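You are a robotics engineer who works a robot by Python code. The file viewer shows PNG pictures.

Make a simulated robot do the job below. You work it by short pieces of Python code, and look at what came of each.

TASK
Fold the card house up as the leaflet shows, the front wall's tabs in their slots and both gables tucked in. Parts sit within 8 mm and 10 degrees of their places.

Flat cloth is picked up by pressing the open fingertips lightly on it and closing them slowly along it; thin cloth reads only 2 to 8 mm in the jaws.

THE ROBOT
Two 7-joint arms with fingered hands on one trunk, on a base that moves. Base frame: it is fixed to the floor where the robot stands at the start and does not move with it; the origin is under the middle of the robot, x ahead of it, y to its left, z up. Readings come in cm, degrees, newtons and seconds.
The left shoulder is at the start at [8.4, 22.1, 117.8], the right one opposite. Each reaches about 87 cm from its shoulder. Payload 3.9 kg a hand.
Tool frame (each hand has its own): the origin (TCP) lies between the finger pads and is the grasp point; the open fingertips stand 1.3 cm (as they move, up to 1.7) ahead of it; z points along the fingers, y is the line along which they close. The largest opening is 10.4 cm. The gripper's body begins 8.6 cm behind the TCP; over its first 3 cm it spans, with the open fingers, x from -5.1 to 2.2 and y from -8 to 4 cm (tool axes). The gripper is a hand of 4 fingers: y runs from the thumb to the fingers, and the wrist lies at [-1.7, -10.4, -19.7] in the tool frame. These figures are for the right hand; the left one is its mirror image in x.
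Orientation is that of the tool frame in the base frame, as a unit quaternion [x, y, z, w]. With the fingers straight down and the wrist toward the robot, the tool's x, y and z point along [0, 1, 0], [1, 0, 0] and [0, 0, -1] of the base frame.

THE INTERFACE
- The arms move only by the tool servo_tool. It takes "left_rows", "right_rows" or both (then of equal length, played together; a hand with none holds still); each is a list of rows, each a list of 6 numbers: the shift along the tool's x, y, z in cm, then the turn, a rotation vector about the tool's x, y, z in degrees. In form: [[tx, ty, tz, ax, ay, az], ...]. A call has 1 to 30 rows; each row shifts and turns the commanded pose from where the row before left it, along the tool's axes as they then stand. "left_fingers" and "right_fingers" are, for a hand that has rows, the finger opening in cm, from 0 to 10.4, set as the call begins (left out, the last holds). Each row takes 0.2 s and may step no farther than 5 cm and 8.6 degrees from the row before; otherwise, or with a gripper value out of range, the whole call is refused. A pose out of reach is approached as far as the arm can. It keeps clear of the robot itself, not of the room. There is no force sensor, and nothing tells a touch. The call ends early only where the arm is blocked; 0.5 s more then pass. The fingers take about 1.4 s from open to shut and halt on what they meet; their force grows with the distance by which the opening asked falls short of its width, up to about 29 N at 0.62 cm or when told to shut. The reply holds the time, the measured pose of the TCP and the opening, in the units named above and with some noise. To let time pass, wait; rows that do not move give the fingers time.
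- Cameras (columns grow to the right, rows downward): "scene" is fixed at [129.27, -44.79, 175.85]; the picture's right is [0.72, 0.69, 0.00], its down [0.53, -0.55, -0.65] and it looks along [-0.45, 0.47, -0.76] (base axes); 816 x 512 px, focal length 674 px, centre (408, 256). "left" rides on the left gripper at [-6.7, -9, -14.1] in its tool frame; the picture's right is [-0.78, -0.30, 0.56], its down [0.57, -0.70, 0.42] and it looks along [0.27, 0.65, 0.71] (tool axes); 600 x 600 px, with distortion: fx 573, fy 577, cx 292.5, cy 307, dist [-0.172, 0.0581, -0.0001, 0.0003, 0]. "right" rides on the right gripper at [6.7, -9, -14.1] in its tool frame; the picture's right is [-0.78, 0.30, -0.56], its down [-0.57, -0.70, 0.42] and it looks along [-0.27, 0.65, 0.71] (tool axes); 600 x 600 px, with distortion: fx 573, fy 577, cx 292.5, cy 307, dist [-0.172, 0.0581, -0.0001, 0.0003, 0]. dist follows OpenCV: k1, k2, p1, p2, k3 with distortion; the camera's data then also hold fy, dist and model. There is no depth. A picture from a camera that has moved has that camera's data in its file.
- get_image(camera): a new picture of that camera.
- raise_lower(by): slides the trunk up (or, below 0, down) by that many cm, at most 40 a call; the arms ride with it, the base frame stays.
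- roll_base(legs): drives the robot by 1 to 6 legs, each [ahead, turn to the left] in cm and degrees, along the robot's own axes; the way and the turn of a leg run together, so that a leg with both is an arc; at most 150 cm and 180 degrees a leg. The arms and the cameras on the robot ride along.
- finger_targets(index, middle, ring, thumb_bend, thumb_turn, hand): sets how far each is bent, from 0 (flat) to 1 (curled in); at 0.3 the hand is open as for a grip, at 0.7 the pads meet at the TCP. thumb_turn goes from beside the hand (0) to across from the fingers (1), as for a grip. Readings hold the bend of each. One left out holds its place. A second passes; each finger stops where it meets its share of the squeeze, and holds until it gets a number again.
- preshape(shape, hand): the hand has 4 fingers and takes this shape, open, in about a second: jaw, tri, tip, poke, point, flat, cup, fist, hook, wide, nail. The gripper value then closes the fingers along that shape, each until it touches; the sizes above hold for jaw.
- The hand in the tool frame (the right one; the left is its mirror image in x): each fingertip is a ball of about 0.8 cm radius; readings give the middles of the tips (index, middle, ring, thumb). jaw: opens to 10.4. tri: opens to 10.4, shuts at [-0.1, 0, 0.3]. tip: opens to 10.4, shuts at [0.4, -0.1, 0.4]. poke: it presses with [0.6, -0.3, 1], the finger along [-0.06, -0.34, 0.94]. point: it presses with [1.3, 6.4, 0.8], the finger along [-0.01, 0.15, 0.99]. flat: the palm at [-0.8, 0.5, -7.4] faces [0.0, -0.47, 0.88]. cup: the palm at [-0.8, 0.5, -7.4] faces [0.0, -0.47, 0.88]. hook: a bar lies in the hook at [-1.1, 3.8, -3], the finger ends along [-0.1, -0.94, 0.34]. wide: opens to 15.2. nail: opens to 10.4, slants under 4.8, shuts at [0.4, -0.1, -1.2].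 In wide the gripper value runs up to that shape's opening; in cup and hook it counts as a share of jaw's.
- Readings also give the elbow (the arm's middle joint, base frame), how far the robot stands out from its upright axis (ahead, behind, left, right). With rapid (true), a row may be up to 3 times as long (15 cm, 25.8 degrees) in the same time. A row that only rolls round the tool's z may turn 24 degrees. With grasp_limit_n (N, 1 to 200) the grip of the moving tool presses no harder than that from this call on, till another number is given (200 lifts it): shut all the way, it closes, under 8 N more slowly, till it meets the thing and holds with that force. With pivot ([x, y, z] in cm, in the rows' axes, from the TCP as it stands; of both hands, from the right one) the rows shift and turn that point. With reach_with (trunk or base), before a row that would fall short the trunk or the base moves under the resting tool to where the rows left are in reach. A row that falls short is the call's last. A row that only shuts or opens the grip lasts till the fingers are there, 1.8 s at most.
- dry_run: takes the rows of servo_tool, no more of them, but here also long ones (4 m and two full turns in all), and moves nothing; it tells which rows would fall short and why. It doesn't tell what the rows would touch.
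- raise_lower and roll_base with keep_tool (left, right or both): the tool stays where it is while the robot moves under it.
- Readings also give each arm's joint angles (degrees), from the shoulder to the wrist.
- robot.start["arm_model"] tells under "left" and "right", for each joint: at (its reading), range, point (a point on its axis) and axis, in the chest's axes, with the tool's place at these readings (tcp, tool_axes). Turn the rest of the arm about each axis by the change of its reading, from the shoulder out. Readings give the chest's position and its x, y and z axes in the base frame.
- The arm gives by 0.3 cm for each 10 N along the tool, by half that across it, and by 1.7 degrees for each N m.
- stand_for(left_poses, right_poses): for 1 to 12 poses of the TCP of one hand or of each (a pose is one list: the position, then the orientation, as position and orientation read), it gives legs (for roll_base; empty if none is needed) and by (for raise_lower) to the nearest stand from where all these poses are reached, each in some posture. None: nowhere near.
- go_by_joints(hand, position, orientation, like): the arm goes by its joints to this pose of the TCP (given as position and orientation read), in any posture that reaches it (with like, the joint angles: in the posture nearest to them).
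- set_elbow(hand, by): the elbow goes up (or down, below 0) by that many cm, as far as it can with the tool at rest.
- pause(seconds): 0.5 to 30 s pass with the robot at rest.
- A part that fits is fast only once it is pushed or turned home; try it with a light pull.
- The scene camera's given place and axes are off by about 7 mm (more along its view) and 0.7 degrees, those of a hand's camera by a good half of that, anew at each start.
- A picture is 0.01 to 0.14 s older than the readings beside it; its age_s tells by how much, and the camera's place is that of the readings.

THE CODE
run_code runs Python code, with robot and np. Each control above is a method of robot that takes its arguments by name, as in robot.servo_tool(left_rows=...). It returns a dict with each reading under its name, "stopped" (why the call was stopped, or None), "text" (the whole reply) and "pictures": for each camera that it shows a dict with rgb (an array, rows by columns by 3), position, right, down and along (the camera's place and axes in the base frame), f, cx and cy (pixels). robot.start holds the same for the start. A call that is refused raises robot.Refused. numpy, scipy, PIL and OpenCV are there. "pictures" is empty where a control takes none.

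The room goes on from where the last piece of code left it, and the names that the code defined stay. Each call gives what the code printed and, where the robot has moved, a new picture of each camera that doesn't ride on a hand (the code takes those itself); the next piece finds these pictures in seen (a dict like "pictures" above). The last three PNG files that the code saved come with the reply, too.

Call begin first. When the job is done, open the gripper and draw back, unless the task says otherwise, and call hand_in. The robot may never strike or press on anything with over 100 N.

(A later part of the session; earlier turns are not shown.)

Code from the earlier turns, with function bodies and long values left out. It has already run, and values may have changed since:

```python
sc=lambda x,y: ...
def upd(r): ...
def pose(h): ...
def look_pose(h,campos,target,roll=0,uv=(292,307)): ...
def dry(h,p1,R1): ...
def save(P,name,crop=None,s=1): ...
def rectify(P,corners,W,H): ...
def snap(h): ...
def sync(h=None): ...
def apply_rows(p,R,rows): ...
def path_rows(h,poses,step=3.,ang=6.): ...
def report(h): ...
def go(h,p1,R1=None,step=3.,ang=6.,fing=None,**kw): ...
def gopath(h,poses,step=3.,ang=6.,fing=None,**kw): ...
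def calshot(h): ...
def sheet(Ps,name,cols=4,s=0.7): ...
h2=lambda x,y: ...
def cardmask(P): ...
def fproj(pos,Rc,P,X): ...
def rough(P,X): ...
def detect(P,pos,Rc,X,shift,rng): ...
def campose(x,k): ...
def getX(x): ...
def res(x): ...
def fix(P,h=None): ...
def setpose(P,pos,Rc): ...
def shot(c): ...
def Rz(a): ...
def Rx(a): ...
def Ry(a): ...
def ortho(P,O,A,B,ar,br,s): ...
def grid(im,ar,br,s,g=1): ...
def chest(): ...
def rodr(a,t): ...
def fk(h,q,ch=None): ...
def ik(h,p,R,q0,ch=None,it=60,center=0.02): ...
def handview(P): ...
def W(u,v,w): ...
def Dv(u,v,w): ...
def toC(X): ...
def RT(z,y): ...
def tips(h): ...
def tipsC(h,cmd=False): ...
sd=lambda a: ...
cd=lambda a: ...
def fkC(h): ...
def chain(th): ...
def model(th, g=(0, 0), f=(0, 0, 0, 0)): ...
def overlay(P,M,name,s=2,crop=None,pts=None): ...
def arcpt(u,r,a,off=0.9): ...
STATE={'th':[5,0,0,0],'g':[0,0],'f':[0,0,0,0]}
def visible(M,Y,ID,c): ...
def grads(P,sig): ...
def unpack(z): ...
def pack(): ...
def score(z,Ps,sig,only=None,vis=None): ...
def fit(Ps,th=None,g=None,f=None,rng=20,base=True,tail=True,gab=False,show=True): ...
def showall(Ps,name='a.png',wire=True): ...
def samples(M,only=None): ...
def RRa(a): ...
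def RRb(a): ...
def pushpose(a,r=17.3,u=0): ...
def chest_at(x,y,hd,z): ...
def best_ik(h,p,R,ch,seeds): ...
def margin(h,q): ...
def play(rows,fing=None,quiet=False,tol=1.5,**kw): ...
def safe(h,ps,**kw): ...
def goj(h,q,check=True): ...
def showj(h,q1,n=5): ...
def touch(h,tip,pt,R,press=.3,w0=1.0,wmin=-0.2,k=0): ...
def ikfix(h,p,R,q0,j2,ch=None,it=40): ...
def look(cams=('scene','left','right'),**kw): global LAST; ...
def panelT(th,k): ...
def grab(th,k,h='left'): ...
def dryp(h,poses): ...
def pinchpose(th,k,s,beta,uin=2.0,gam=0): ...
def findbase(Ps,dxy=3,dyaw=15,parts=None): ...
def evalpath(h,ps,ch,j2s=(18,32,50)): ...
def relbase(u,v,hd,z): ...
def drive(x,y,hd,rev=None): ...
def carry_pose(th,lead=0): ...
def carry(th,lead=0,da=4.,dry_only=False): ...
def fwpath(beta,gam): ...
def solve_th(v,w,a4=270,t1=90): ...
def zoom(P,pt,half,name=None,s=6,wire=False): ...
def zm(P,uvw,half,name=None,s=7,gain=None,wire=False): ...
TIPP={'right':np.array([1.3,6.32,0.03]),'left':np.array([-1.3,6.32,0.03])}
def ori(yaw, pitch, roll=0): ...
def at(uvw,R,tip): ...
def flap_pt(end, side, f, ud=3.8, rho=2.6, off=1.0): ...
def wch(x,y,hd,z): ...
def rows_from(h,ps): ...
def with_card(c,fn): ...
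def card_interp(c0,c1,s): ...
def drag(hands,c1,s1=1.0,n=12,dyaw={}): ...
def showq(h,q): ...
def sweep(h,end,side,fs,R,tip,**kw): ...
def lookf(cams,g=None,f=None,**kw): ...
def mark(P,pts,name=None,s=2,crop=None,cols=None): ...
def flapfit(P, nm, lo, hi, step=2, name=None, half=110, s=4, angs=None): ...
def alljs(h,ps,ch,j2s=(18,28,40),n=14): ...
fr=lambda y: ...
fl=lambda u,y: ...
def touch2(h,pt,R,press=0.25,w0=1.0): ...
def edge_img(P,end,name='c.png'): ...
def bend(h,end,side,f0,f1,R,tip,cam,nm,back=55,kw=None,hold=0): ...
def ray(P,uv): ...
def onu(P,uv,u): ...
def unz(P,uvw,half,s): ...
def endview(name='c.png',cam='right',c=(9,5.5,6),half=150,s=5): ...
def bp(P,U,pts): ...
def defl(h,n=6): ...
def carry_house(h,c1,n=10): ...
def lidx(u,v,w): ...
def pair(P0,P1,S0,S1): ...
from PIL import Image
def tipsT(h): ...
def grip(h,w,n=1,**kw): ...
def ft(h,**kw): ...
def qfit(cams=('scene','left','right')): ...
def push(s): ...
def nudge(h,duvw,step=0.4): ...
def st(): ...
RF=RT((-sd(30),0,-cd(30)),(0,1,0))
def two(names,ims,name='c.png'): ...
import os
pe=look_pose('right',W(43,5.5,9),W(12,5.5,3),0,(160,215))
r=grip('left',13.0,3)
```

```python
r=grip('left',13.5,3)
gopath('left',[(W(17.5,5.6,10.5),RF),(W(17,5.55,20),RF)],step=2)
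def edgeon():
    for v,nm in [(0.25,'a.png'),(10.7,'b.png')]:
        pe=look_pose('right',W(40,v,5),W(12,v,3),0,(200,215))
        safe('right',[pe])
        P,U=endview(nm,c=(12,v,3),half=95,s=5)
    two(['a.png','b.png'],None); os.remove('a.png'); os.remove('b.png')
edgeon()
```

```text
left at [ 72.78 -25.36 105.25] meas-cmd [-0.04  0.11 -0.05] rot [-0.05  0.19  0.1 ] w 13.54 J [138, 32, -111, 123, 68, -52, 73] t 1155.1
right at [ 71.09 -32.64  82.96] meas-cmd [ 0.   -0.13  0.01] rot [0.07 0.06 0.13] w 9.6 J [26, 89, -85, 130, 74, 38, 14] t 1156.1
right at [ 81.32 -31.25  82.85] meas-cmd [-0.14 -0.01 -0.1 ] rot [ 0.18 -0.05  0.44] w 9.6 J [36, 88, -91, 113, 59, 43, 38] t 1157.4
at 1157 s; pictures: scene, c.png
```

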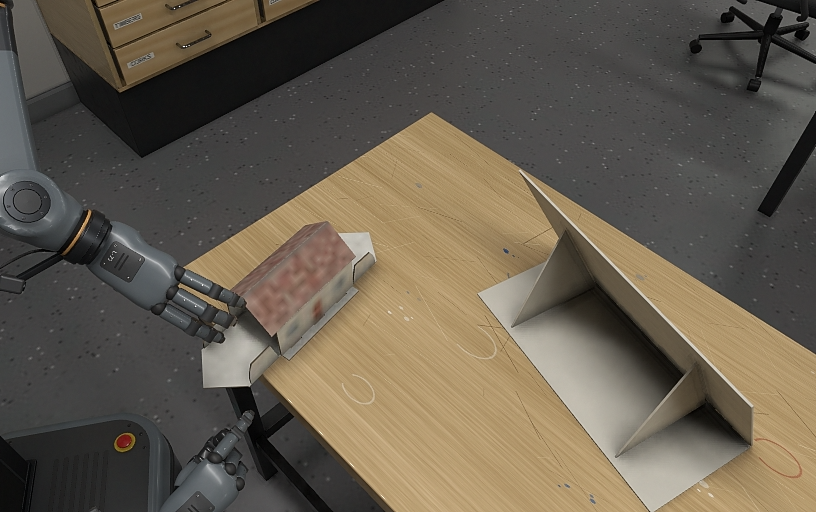

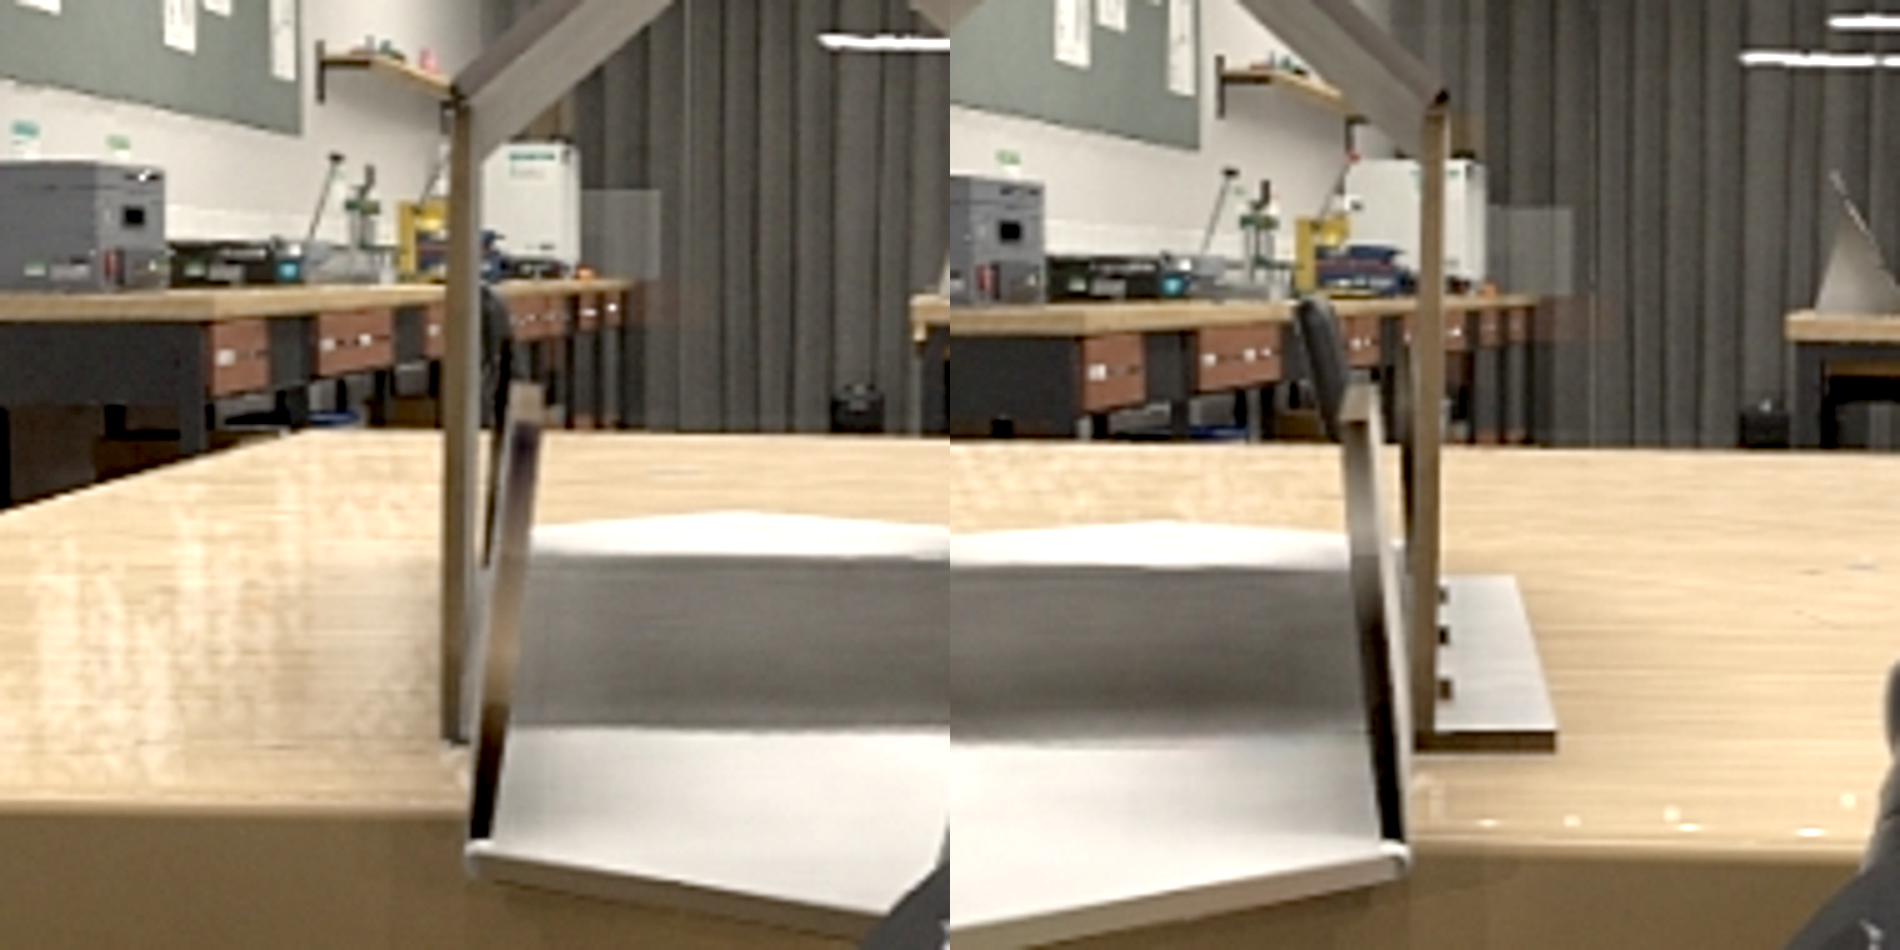

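```python
STATE['f'][2]=96; STATE['f'][3]=96
r=robot.preshape(shape='tip',hand='left'); upd(r)
r=grip('left',3.5,3)
pe=look_pose('right',W(43,5.5,9),W(12,5.5,3),0,(160,215))
safe('right',[pe])
out=look()
gopath('left',[(W(16.5,5.6,11),RF),(W(11.9,5.6,3.2),RF)],step=1.5)
P,U=endview('a.png',c=(13,5.5,2.5),half=120,s=4)
r=grip('left',4.9,3); print(r['left_grip_width'])
P,U=endview('b.png',c=(13,5.5,2.5),half=120,s=4)
two(['a.png','b.png'],None); os.remove('a.png'); os.remove('b.png')
```

```text
right at [ 77.94 -35.95  85.2 ] meas-cmd [ 0.   -0.05  0.07] rot [0.16 0.   0.4 ] w 9.6 J [32, 102, -88, 132, 71, 36, 25] t 1161.8
FIT O [65.03 -8.96 85.3 ] yaw -83.2 th [91.3 48.5 81.1 47.8] cum [ 91.3 139.8 220.9 268.7] g [-0. -0.] f [93. 94. 96. 96.] tip [11.25 -0.02] score 330
left at [ 71.88 -20.01  88.25] meas-cmd [-0.11  0.11 -0.25] rot [0.13 0.18 0.18] w 3.54 J [118, 23, -126, 115, 37, -51, 91] t 1165.0
4.91
at 1166 s; pictures: scene, c.png
```

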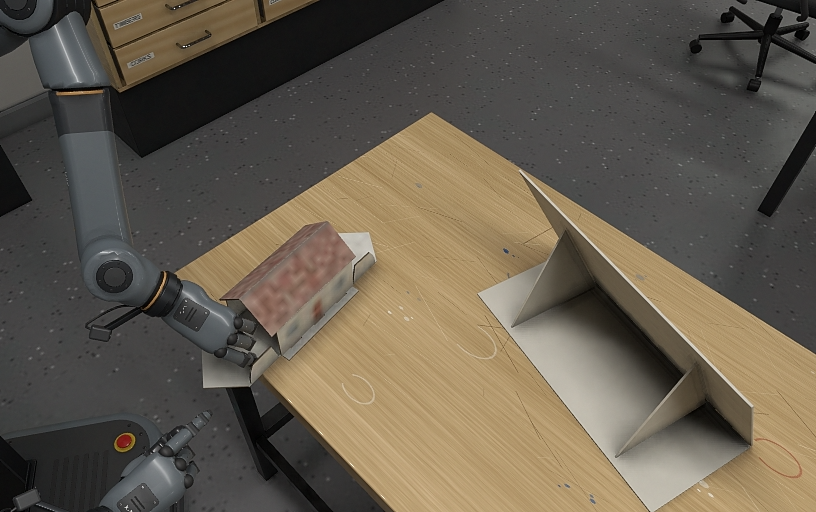

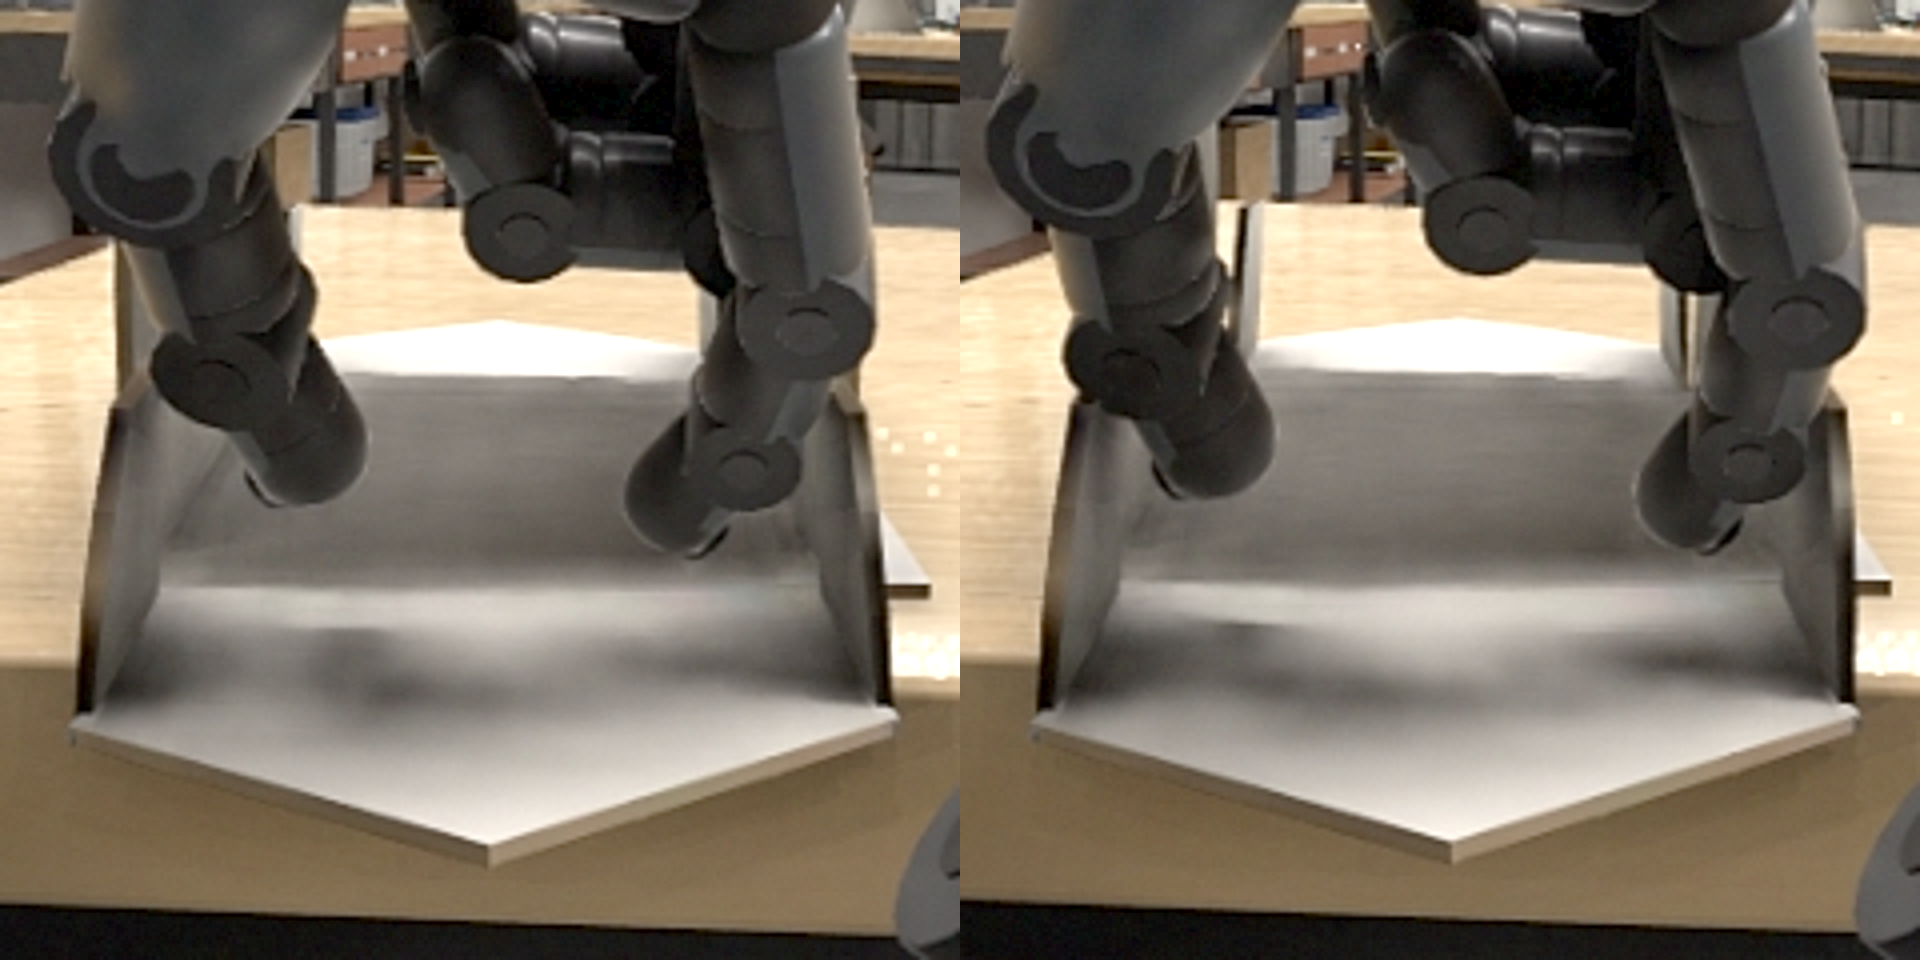

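```python
nudge('left',(0,-0.3,0))
P,U=endview('c.png',c=(13,5.5,2.5),half=120,s=4)
```

```text
left at [ 71.64 -20.11  88.46] meas-cmd [-0.05  0.04 -0.04] rot [0.14 0.03 0.13] w 4.91 J [118, 23, -126, 116, 36, -51, 91] t 1166.7
at 1167 s; pictures: scene, c.png
```

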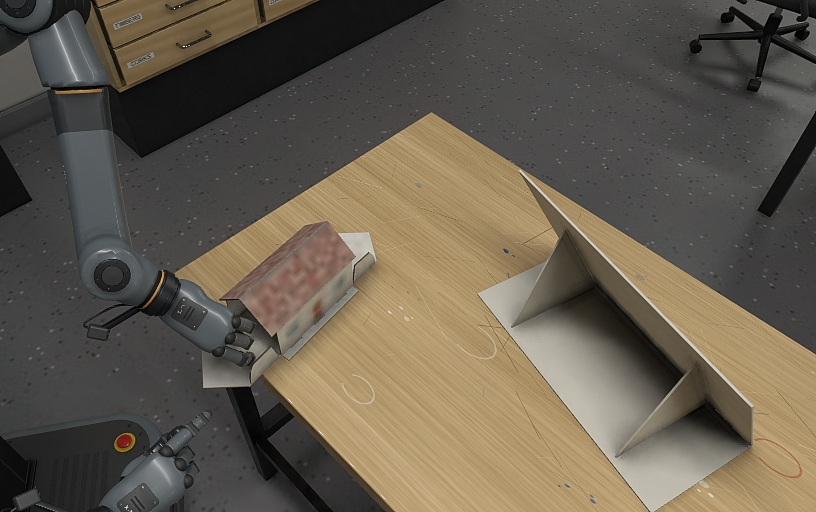

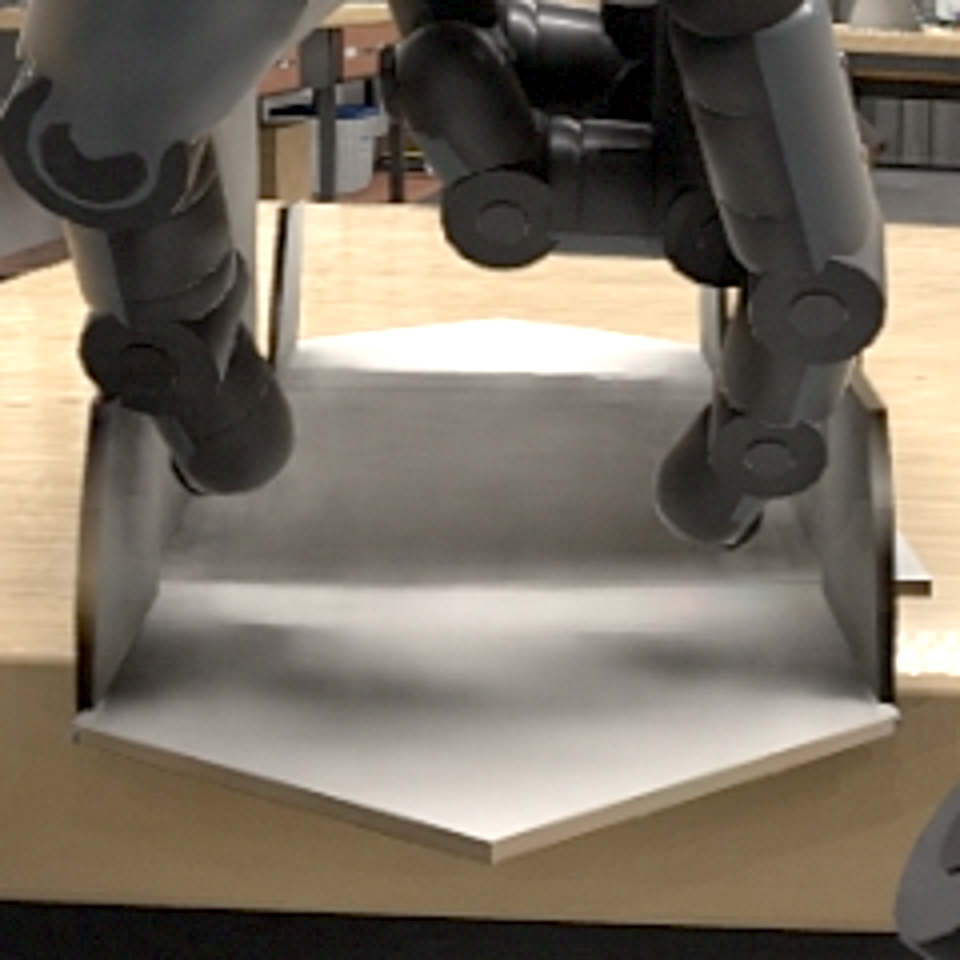

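```python
r=grip('left',3.3,3)
nudge('left',(0,0.2,0))
gopath('left',[(W(16.5,5.5,11),RF),(W(16,5.5,19),RF)],step=1.5)
STATE['f'][2]=92.5; STATE['f'][3]=92
r=robot.preshape(shape='jaw',hand='left'); upd(r)
RH=ori(90,90)
safe('left',[(W(1.5,5.5,17),RH)])
edgeon()
```

```text
left at [ 71.91 -20.02  88.39] meas-cmd [ 0.02  0.11 -0.11] rot [0.13 0.18 0.18] w 3.47 J [118, 23, -126, 115, 37, -51, 91] t 1168.8
left at [ 72.42 -24.2  104.26] meas-cmd [ 0.05 -0.   -0.04] rot [0.14 0.03 0.13] w 3.49 J [138, 32, -113, 123, 65, -51, 75] t 1172.0
left at [ 70.79  -9.62 102.2 ] meas-cmd [ 0.12  0.18 -0.1 ] rot [-0.01  0.16 -0.02] w 9.59 J [120, 52, -114, 108, 100, -28, 28] t 1175.0
right at [ 70.57 -32.27  82.93] meas-cmd [-0.21 -0.05 -0.02] rot [0.   0.24 0.22] w 9.6 J [29, 88, -87, 131, 76, 38, 12] t 1176.4
right at [ 81.04 -30.96  83.06] meas-cmd [-0.11  0.03  0.11] rot [ 0.3  -0.09  0.37] w 9.6 J [34, 87, -88, 114, 60, 42, 37] t 1178.8
at 1179 s; pictures: scene, c.png
```

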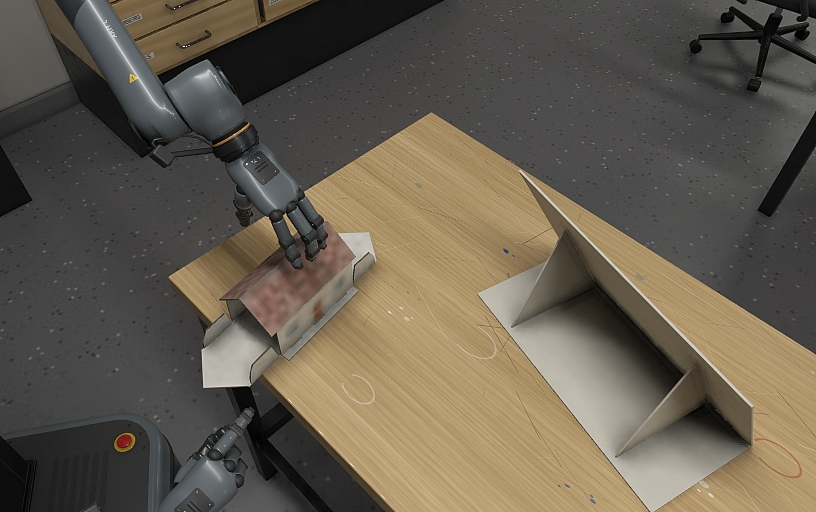

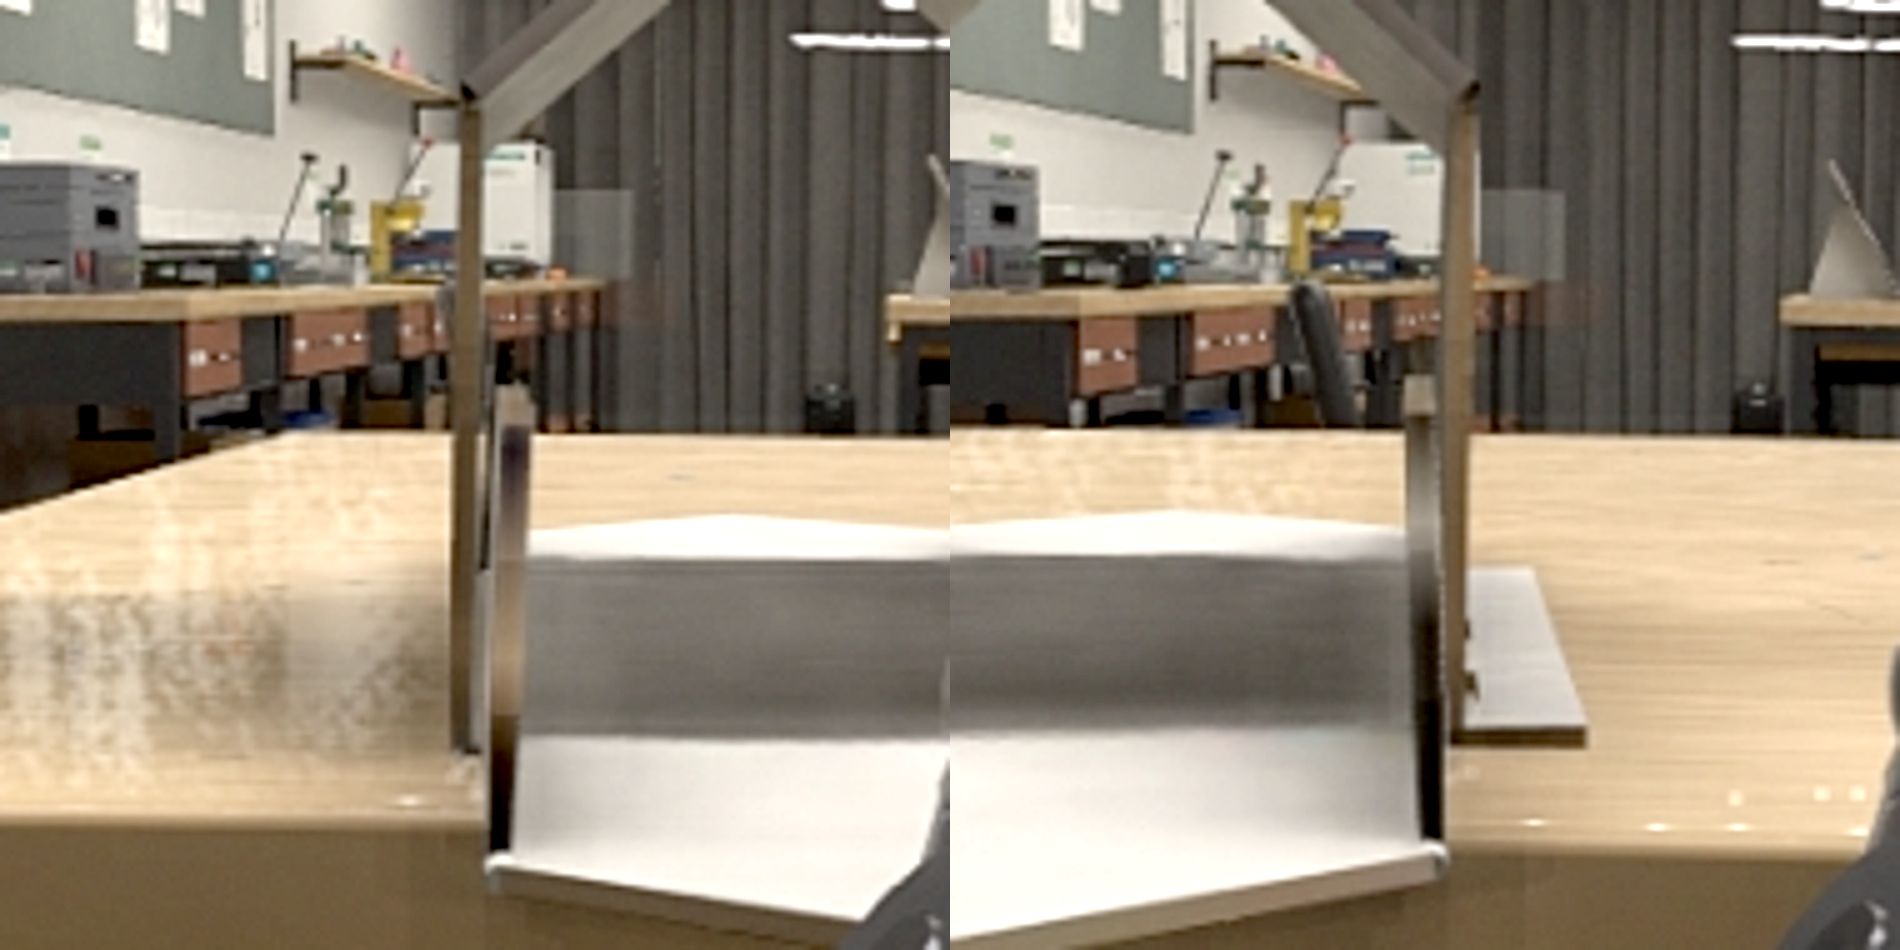

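```python
pe=look_pose('right',W(43,5.5,9),W(12,5.5,3),0,(160,215))
safe('right',[pe])
STATE['th']=np.array([90.3,50,80,50])
r=grip('left',8.0,3)
out=look()
def gpt(end,g,r,v=5.48,off=0.93):
    s=1 if end=='F' else -1
    return np.array([s*(8.55+r*cd(g)+off*sd(g)),v,-0.12+r*sd(g)-off*cd(g)])
def rr(g): return 8.8-1.5*g/109
RG=RT((-cd(12),0,sd(12)),(0,1,0))
print(np.round(RG,2))
ps=[at((26,5.48,-2.5),RG,TIPP['right']),at((17.35,5.48,-2.2),RG,TIPP['right'])]+[at(gpt('F',g,rr(g)),RG,TIPP['right']) for g in range(0,111,15)]
print(dryp('right',ps))
print(np.round(tipsC('right'),1).tolist())
```

```text
right at [ 77.56 -35.73  85.1 ] meas-cmd [-0.05 -0.09 -0.03] rot [ 0.14 -0.12  0.24] w 9.6 J [30, 101, -86, 132, 73, 35, 24] t 1182.4
FIT O [65.06 -9.03 85.3 ] yaw -83.2 th [90.8 48.3 81.3 48.1] cum [ 90.8 139.1 220.4 268.5] g [-0. -0.] f [93. 94. 92. 92.] tip [11.2   0.09] score 270
[[ 0.02  0.99 -0.12]
 [-0.21  0.12  0.97]
 [ 0.98 -0.    0.21]]
every row is in reach
right fingertips at the last pose, as now bent (base frame): [[71.1, -16.0, 92.6], [64.9, -21.8, 89.1], [64.6, -21.9, 87.2], [68.3, -19.0, 92.6]]
[[23.0, 10.9, 3.4], [32.2, 12.0, 2.5], [33.0, 13.6, 1.7], [27.1, 10.1, 4.0]]
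at 1185 s; pictures: scene, a.png, b.png
```

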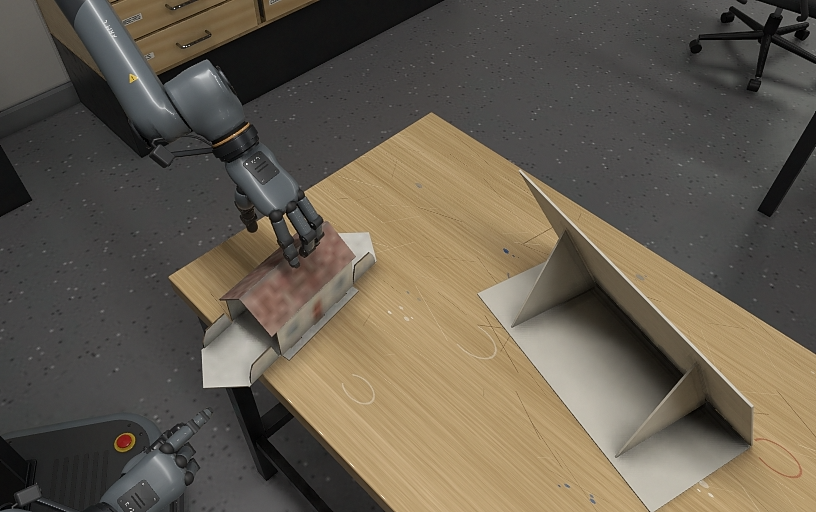

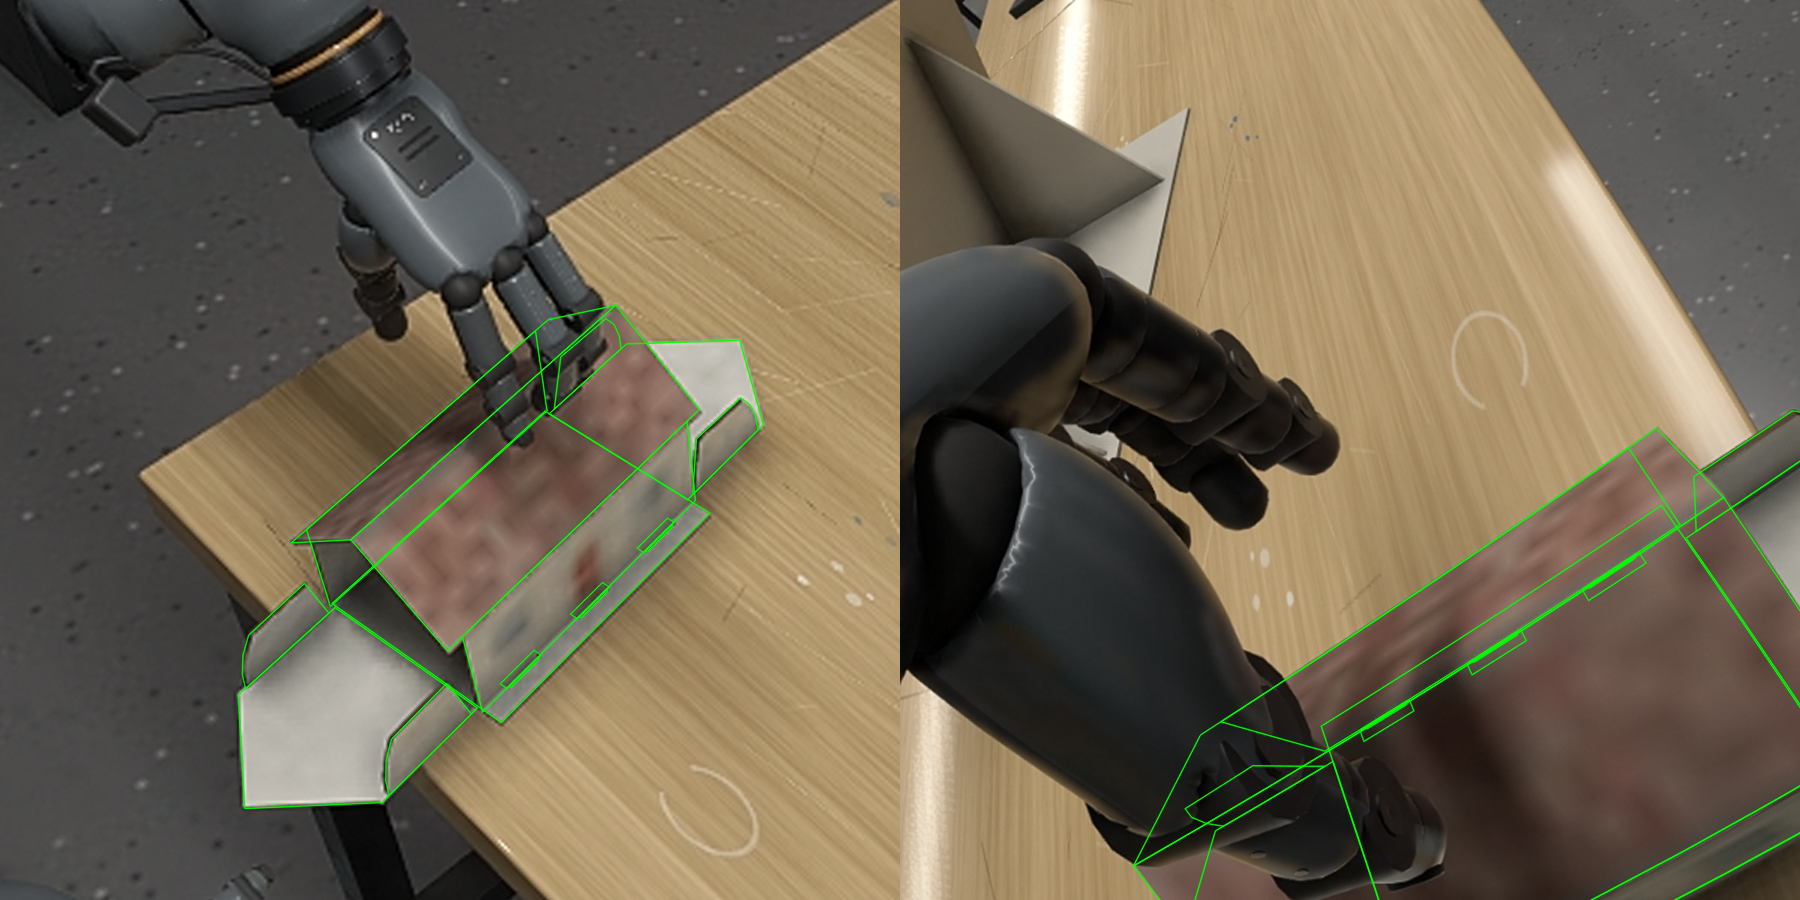

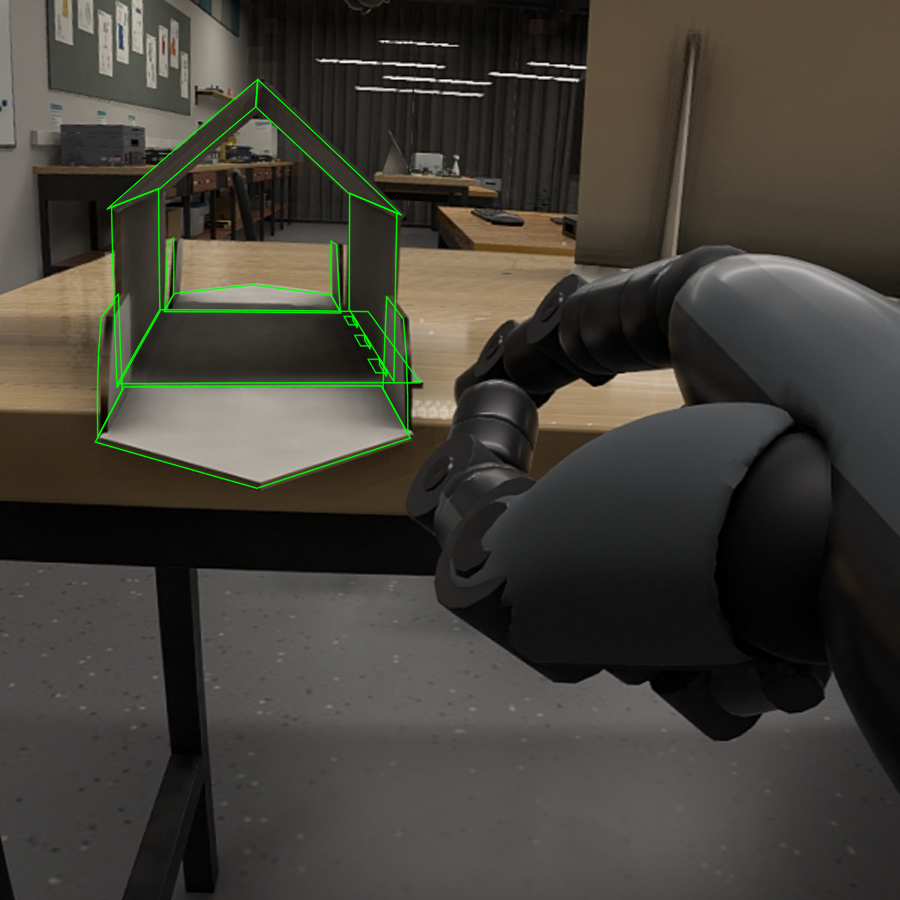

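```python
go('left',W(2.0,5.5,10.0),RH,step=2)
for w in [9.2,8.8,8.5]:
    go('left',W(2.0,5.5,w),RH,step=0.4)
    print(np.round(tipsC('left'),2).tolist())
P,U=endview('c.png',c=(9,5.5,6),half=150,s=4)
```

```text
left at [ 70.87 -10.04  95.12] meas-cmd [ 0.11  0.32 -0.18] rot [-0.01  0.16 -0.02] w 8.26 J [117, 46, -123, 109, 82, -17, 46] t 1185.9
left at [ 70.69 -10.19  94.45] meas-cmd [-0.07  0.17 -0.05] rot [-0.01  0.16 -0.02] w 8.26 J [116, 47, -123, 109, 79, -17, 48] t 1186.7
[[2.9, 10.25, 8.74], [0.76, 10.24, 8.77], [-1.52, 10.27, 9.04], [1.87, 0.53, 8.89]]
left at [ 70.81 -10.23  94.06] meas-cmd [ 0.05  0.13 -0.04] rot [0.08 0.09 0.06] w 8.11 J [115, 47, -123, 109, 77, -17, 49] t 1187.3
[[2.97, 10.32, 8.48], [0.8, 10.36, 8.39], [-1.48, 10.38, 8.66], [1.93, 0.65, 8.5]]
left at [ 70.84 -10.23  94.06] meas-cmd [0.08 0.13 0.26] rot [0.16 0.01 0.06] w 8.15 J [115, 47, -123, 108, 77, -17, 49] t 1187.7
[[3.05, 10.27, 8.32], [0.81, 10.39, 8.39], [-1.42, 10.01, 8.7], [1.99, 0.8, 8.5]]
at 1188 s; pictures: scene, c.png
```

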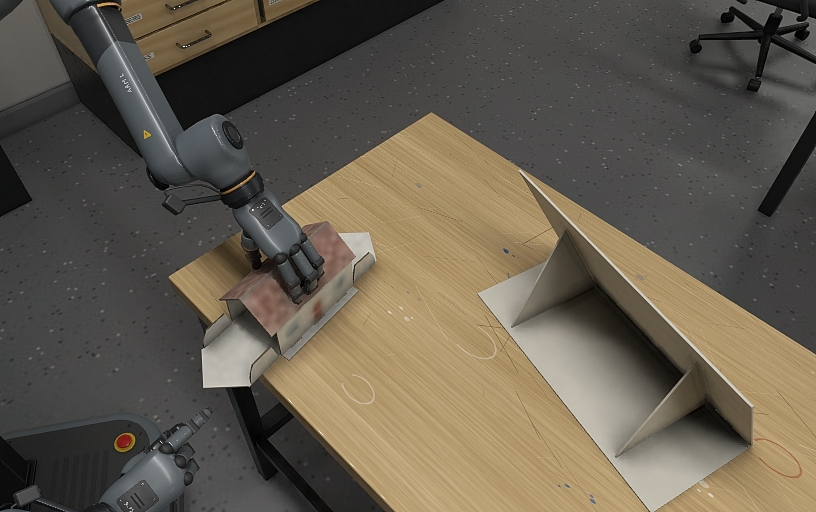

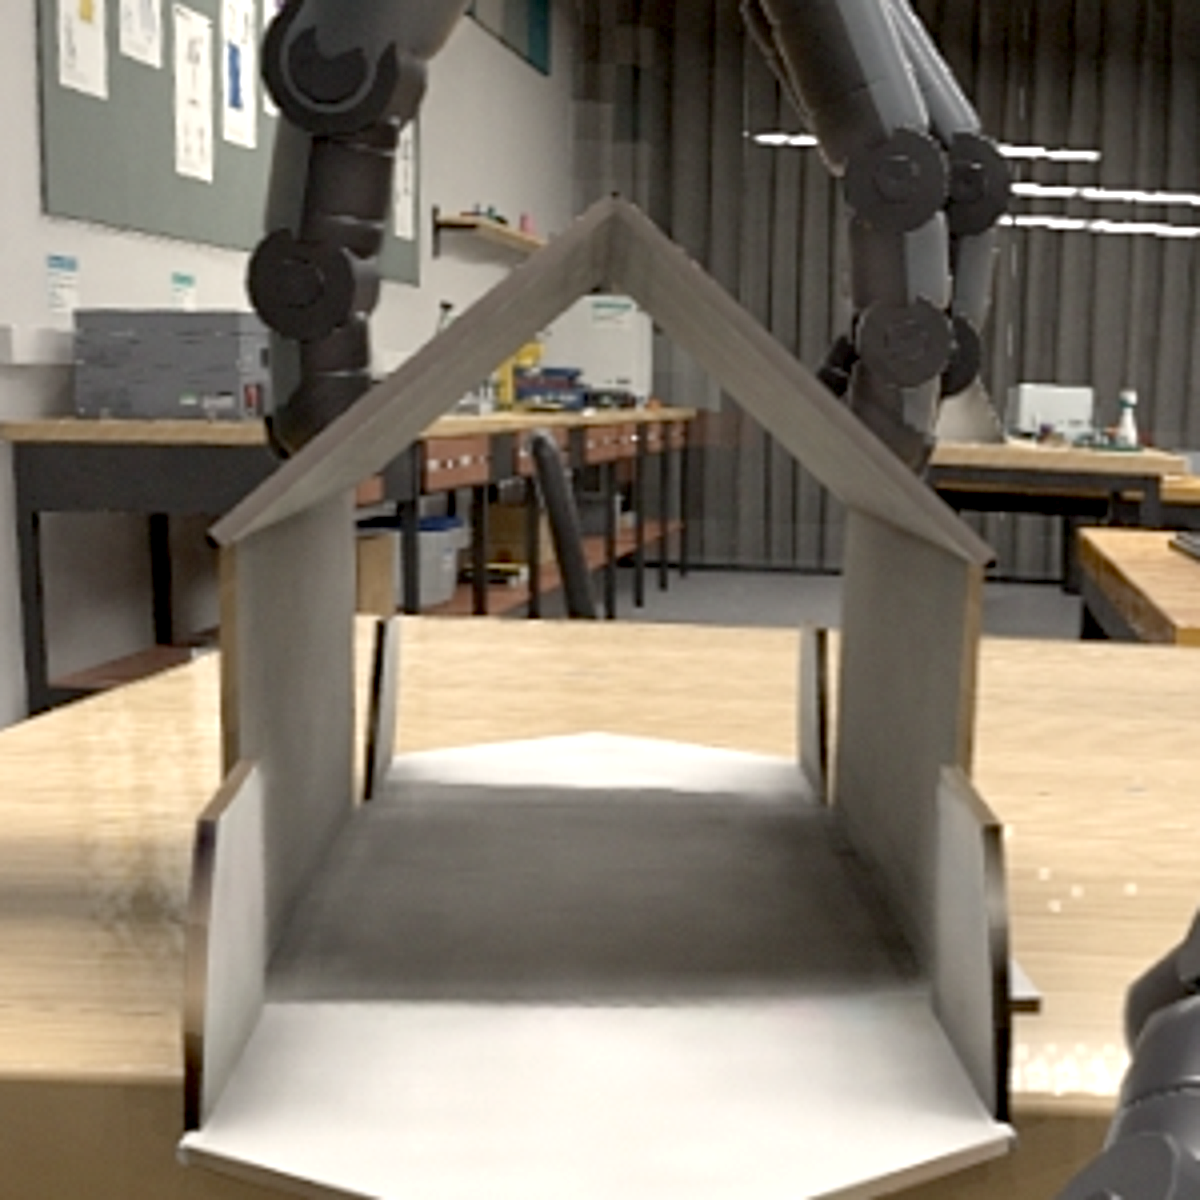

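```python
go('left',W(2.0,5.5,8.4),RH,step=0.4)
TR=TIPP['right']
safe('right',[at((26,5.48,-2.5),RG,TR),at((17.35,5.48,-2.2),RG,TR)])
def lift(h,end,g0,g1,R,tip,dg=3):
    n=max(1,int(np.ceil(abs(g1-g0)/dg)))
    ps=[at(gpt(end,g,rr(g)),R,tip) for g in np.linspace(g0,g1,n+1)[1:]]
    gopath(h,ps,step=1.0)
    t=tipsC(h)[0]; s=1 if end=='F' else -1
    du,dw=s*t[0]-8.55,t[2]+0.12
    r_=np.hypot(du,dw); gm=np.degrees(np.arctan2(dw,du)+np.arcsin(0.93/r_))
    print('tip',np.round(t,2),'g from tip %.1f r %.2f'%(gm,r_))
    return gm
def views(end,g,cams=('scene','right'),fit_=False):
    STATE['g'][1 if end=='F' else 0]=g
    s=1 if end=='F' else -1
    ims=[]
    for c in cams:
        P=shot(c)
        if c=='scene':
            zm(P,(s*10,5.5,5),75,'t.png',s=6); ims.append(np.array(Image.open('t.png').convert('RGB'))); os.remove('t.png')
        else:
            ims.append(np.array(Image.fromarray(P['rgb']).resize((900,900),Image.LANCZOS)))
    Image.fromarray(np.hstack(ims)).save('c.png')
gm=lift('right','F',-8,14,RG,TR)
views('F',gm)
```

```text
left at [ 70.85 -10.22  94.04] meas-cmd [0.09 0.14 0.34] rot [ 0.1  -0.24 -0.02] w 8.16 J [115, 46, -123, 108, 77, -17, 49] t 1188.0
right at [ 66.06 -26.1   81.71] meas-cmd [-0.2   0.02 -0.11] rot [ 0.33 -0.26  0.2 ] w 9.6 J [15, 46, -82, 114, 98, 82, 29] t 1192.4
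right at [ 66.14 -26.1   85.05] meas-cmd [-0.09 -0.21 -0.03] rot [ 0.32 -0.13  0.1 ] w 9.6 J [16, 49, -81, 122, 100, 82, 25] t 1194.5
tip [17.3   5.29  1.07] g from tip 13.8 r 8.83
at 1194 s; pictures: scene, c.png
```

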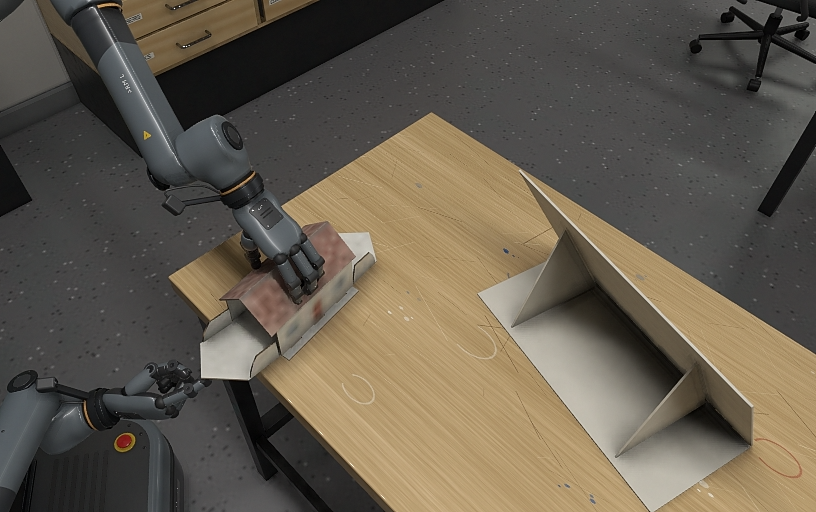

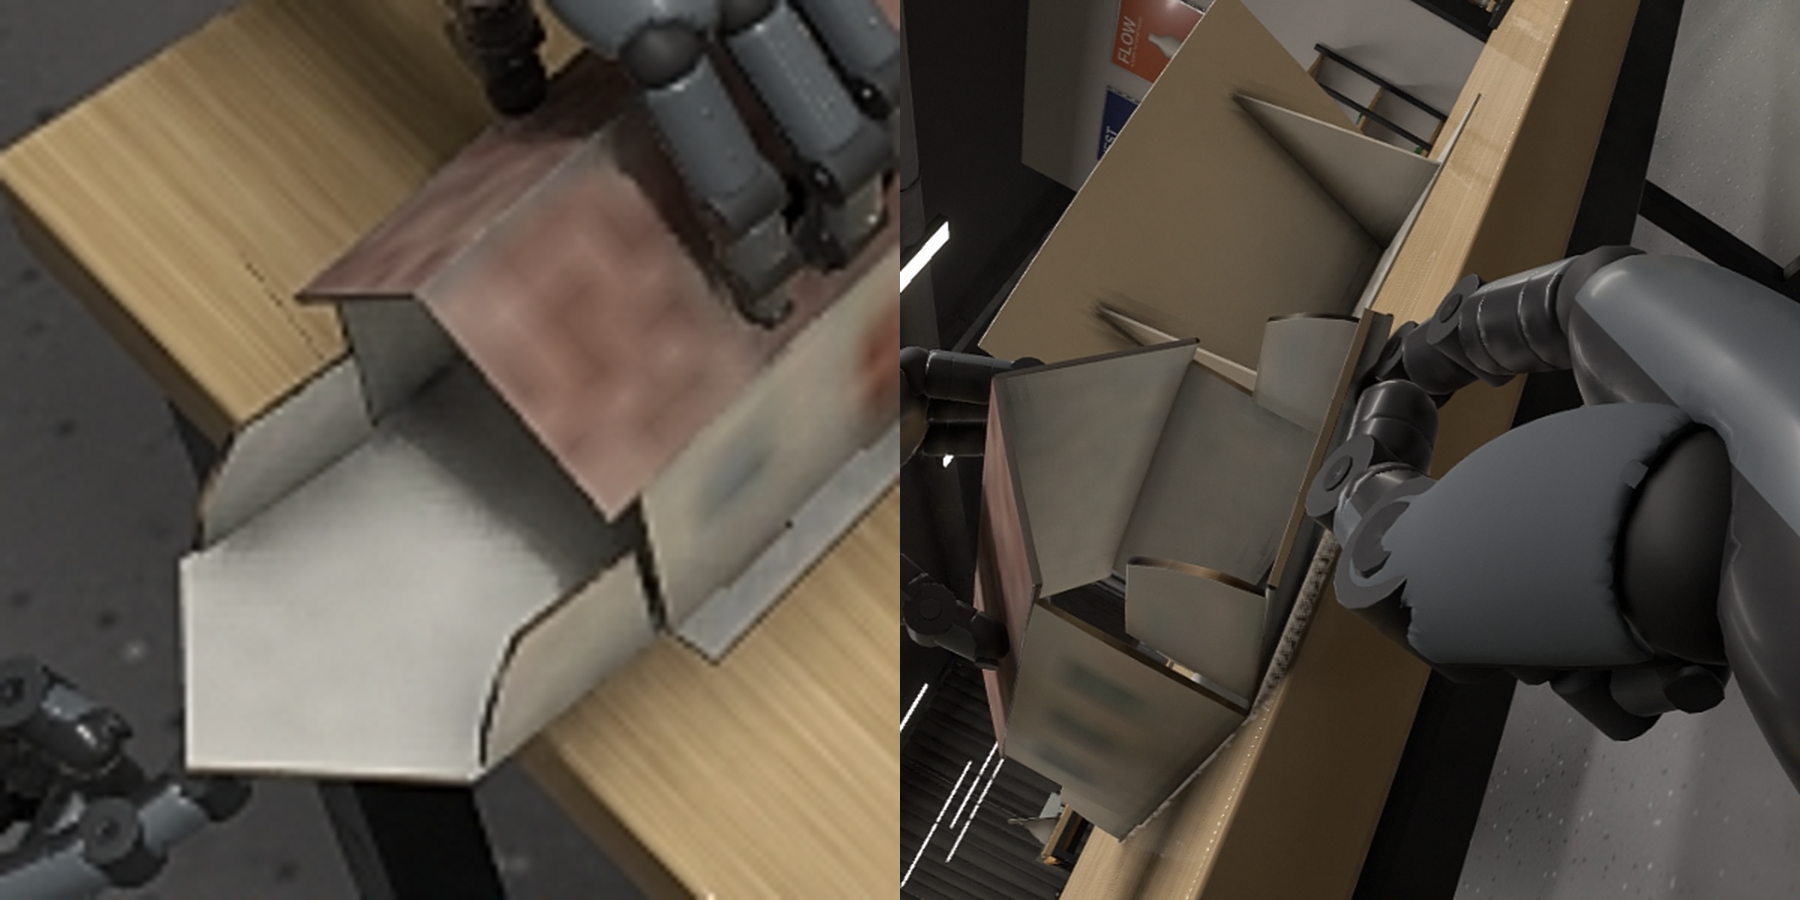

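```python
def upright(P,c,fov=38,N=900):
    # virtual level camera looking at card point c
    import cv2
    pos=np.array(P['position']); a=W(*c)-pos; a/=np.linalg.norm(a)
    rt=np.cross(a,[0,0,1.]); rt/=np.linalg.norm(rt); dn=np.cross(a,rt)
    f=N/2/np.tan(np.radians(fov/2))
    X,Y=np.meshgrid(np.arange(N)-N/2,np.arange(N)-N/2)
    D=a[None,None]+X[...,None]/f*rt+Y[...,None]/f*dn
    x=D@np.array(P['right']); y=D@np.array(P['down']); z=D@np.array(P['along'])
    x=x/z;y=y/z
    if P['rgb'].shape[1]==600:
        r2=x*x+y*y; k=1-0.172*r2+0.0581*r2*r2
        mx=573*x*k+292.5; my=577*y*k+307
    else:
        mx=P['f']*x+P['cx']; my=P['f']*y+P['cy']
    im=cv2.remap(np.ascontiguousarray(P['rgb']),mx.astype(np.float32),my.astype(np.float32),cv2.INTER_CUBIC)
    def pr(uvw):
        d=W(*uvw)-pos; return (N/2+f*(d@rt)/(d@a),N/2+f*(d@dn)/(d@a))
    return im,pr
def views(end,g,h='right',fov=50):
    STATE['g'][1 if end=='F' else 0]=g
    s=1 if end=='F' else -1
    a,_=upright(shot('scene'),(s*10,5.5,5),13)
    b,_=upright(shot(h),(s*9.5,4,5.5),fov)
    b=np.clip(255*(b/255.)**0.75,0,255).astype(np.uint8)
    Image.fromarray(np.hstack([a,b])).save('c.png')
gm=lift('right','F',14,32,RG,TR,dg=2)
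report('left')
views('F',gm)
```

```text
right at [ 66.04 -25.09  87.7 ] meas-cmd [-0.07 -0.18  0.16] rot [ 0.31 -0.   -0.01] w 9.6 J [17, 50, -79, 126, 103, 81, 21] t 1196.5
tip [16.49  5.35  3.69] g from tip 31.7 r 8.81
left at [ 70.84 -10.29  94.01] meas-cmd [0.08 0.07 0.31] rot [ 0.34 -0.3  -0.1 ] w 7.8 J [115, 47, -123, 109, 75, -16, 50] t 1196.5
at 1197 s; pictures: scene, c.png
```

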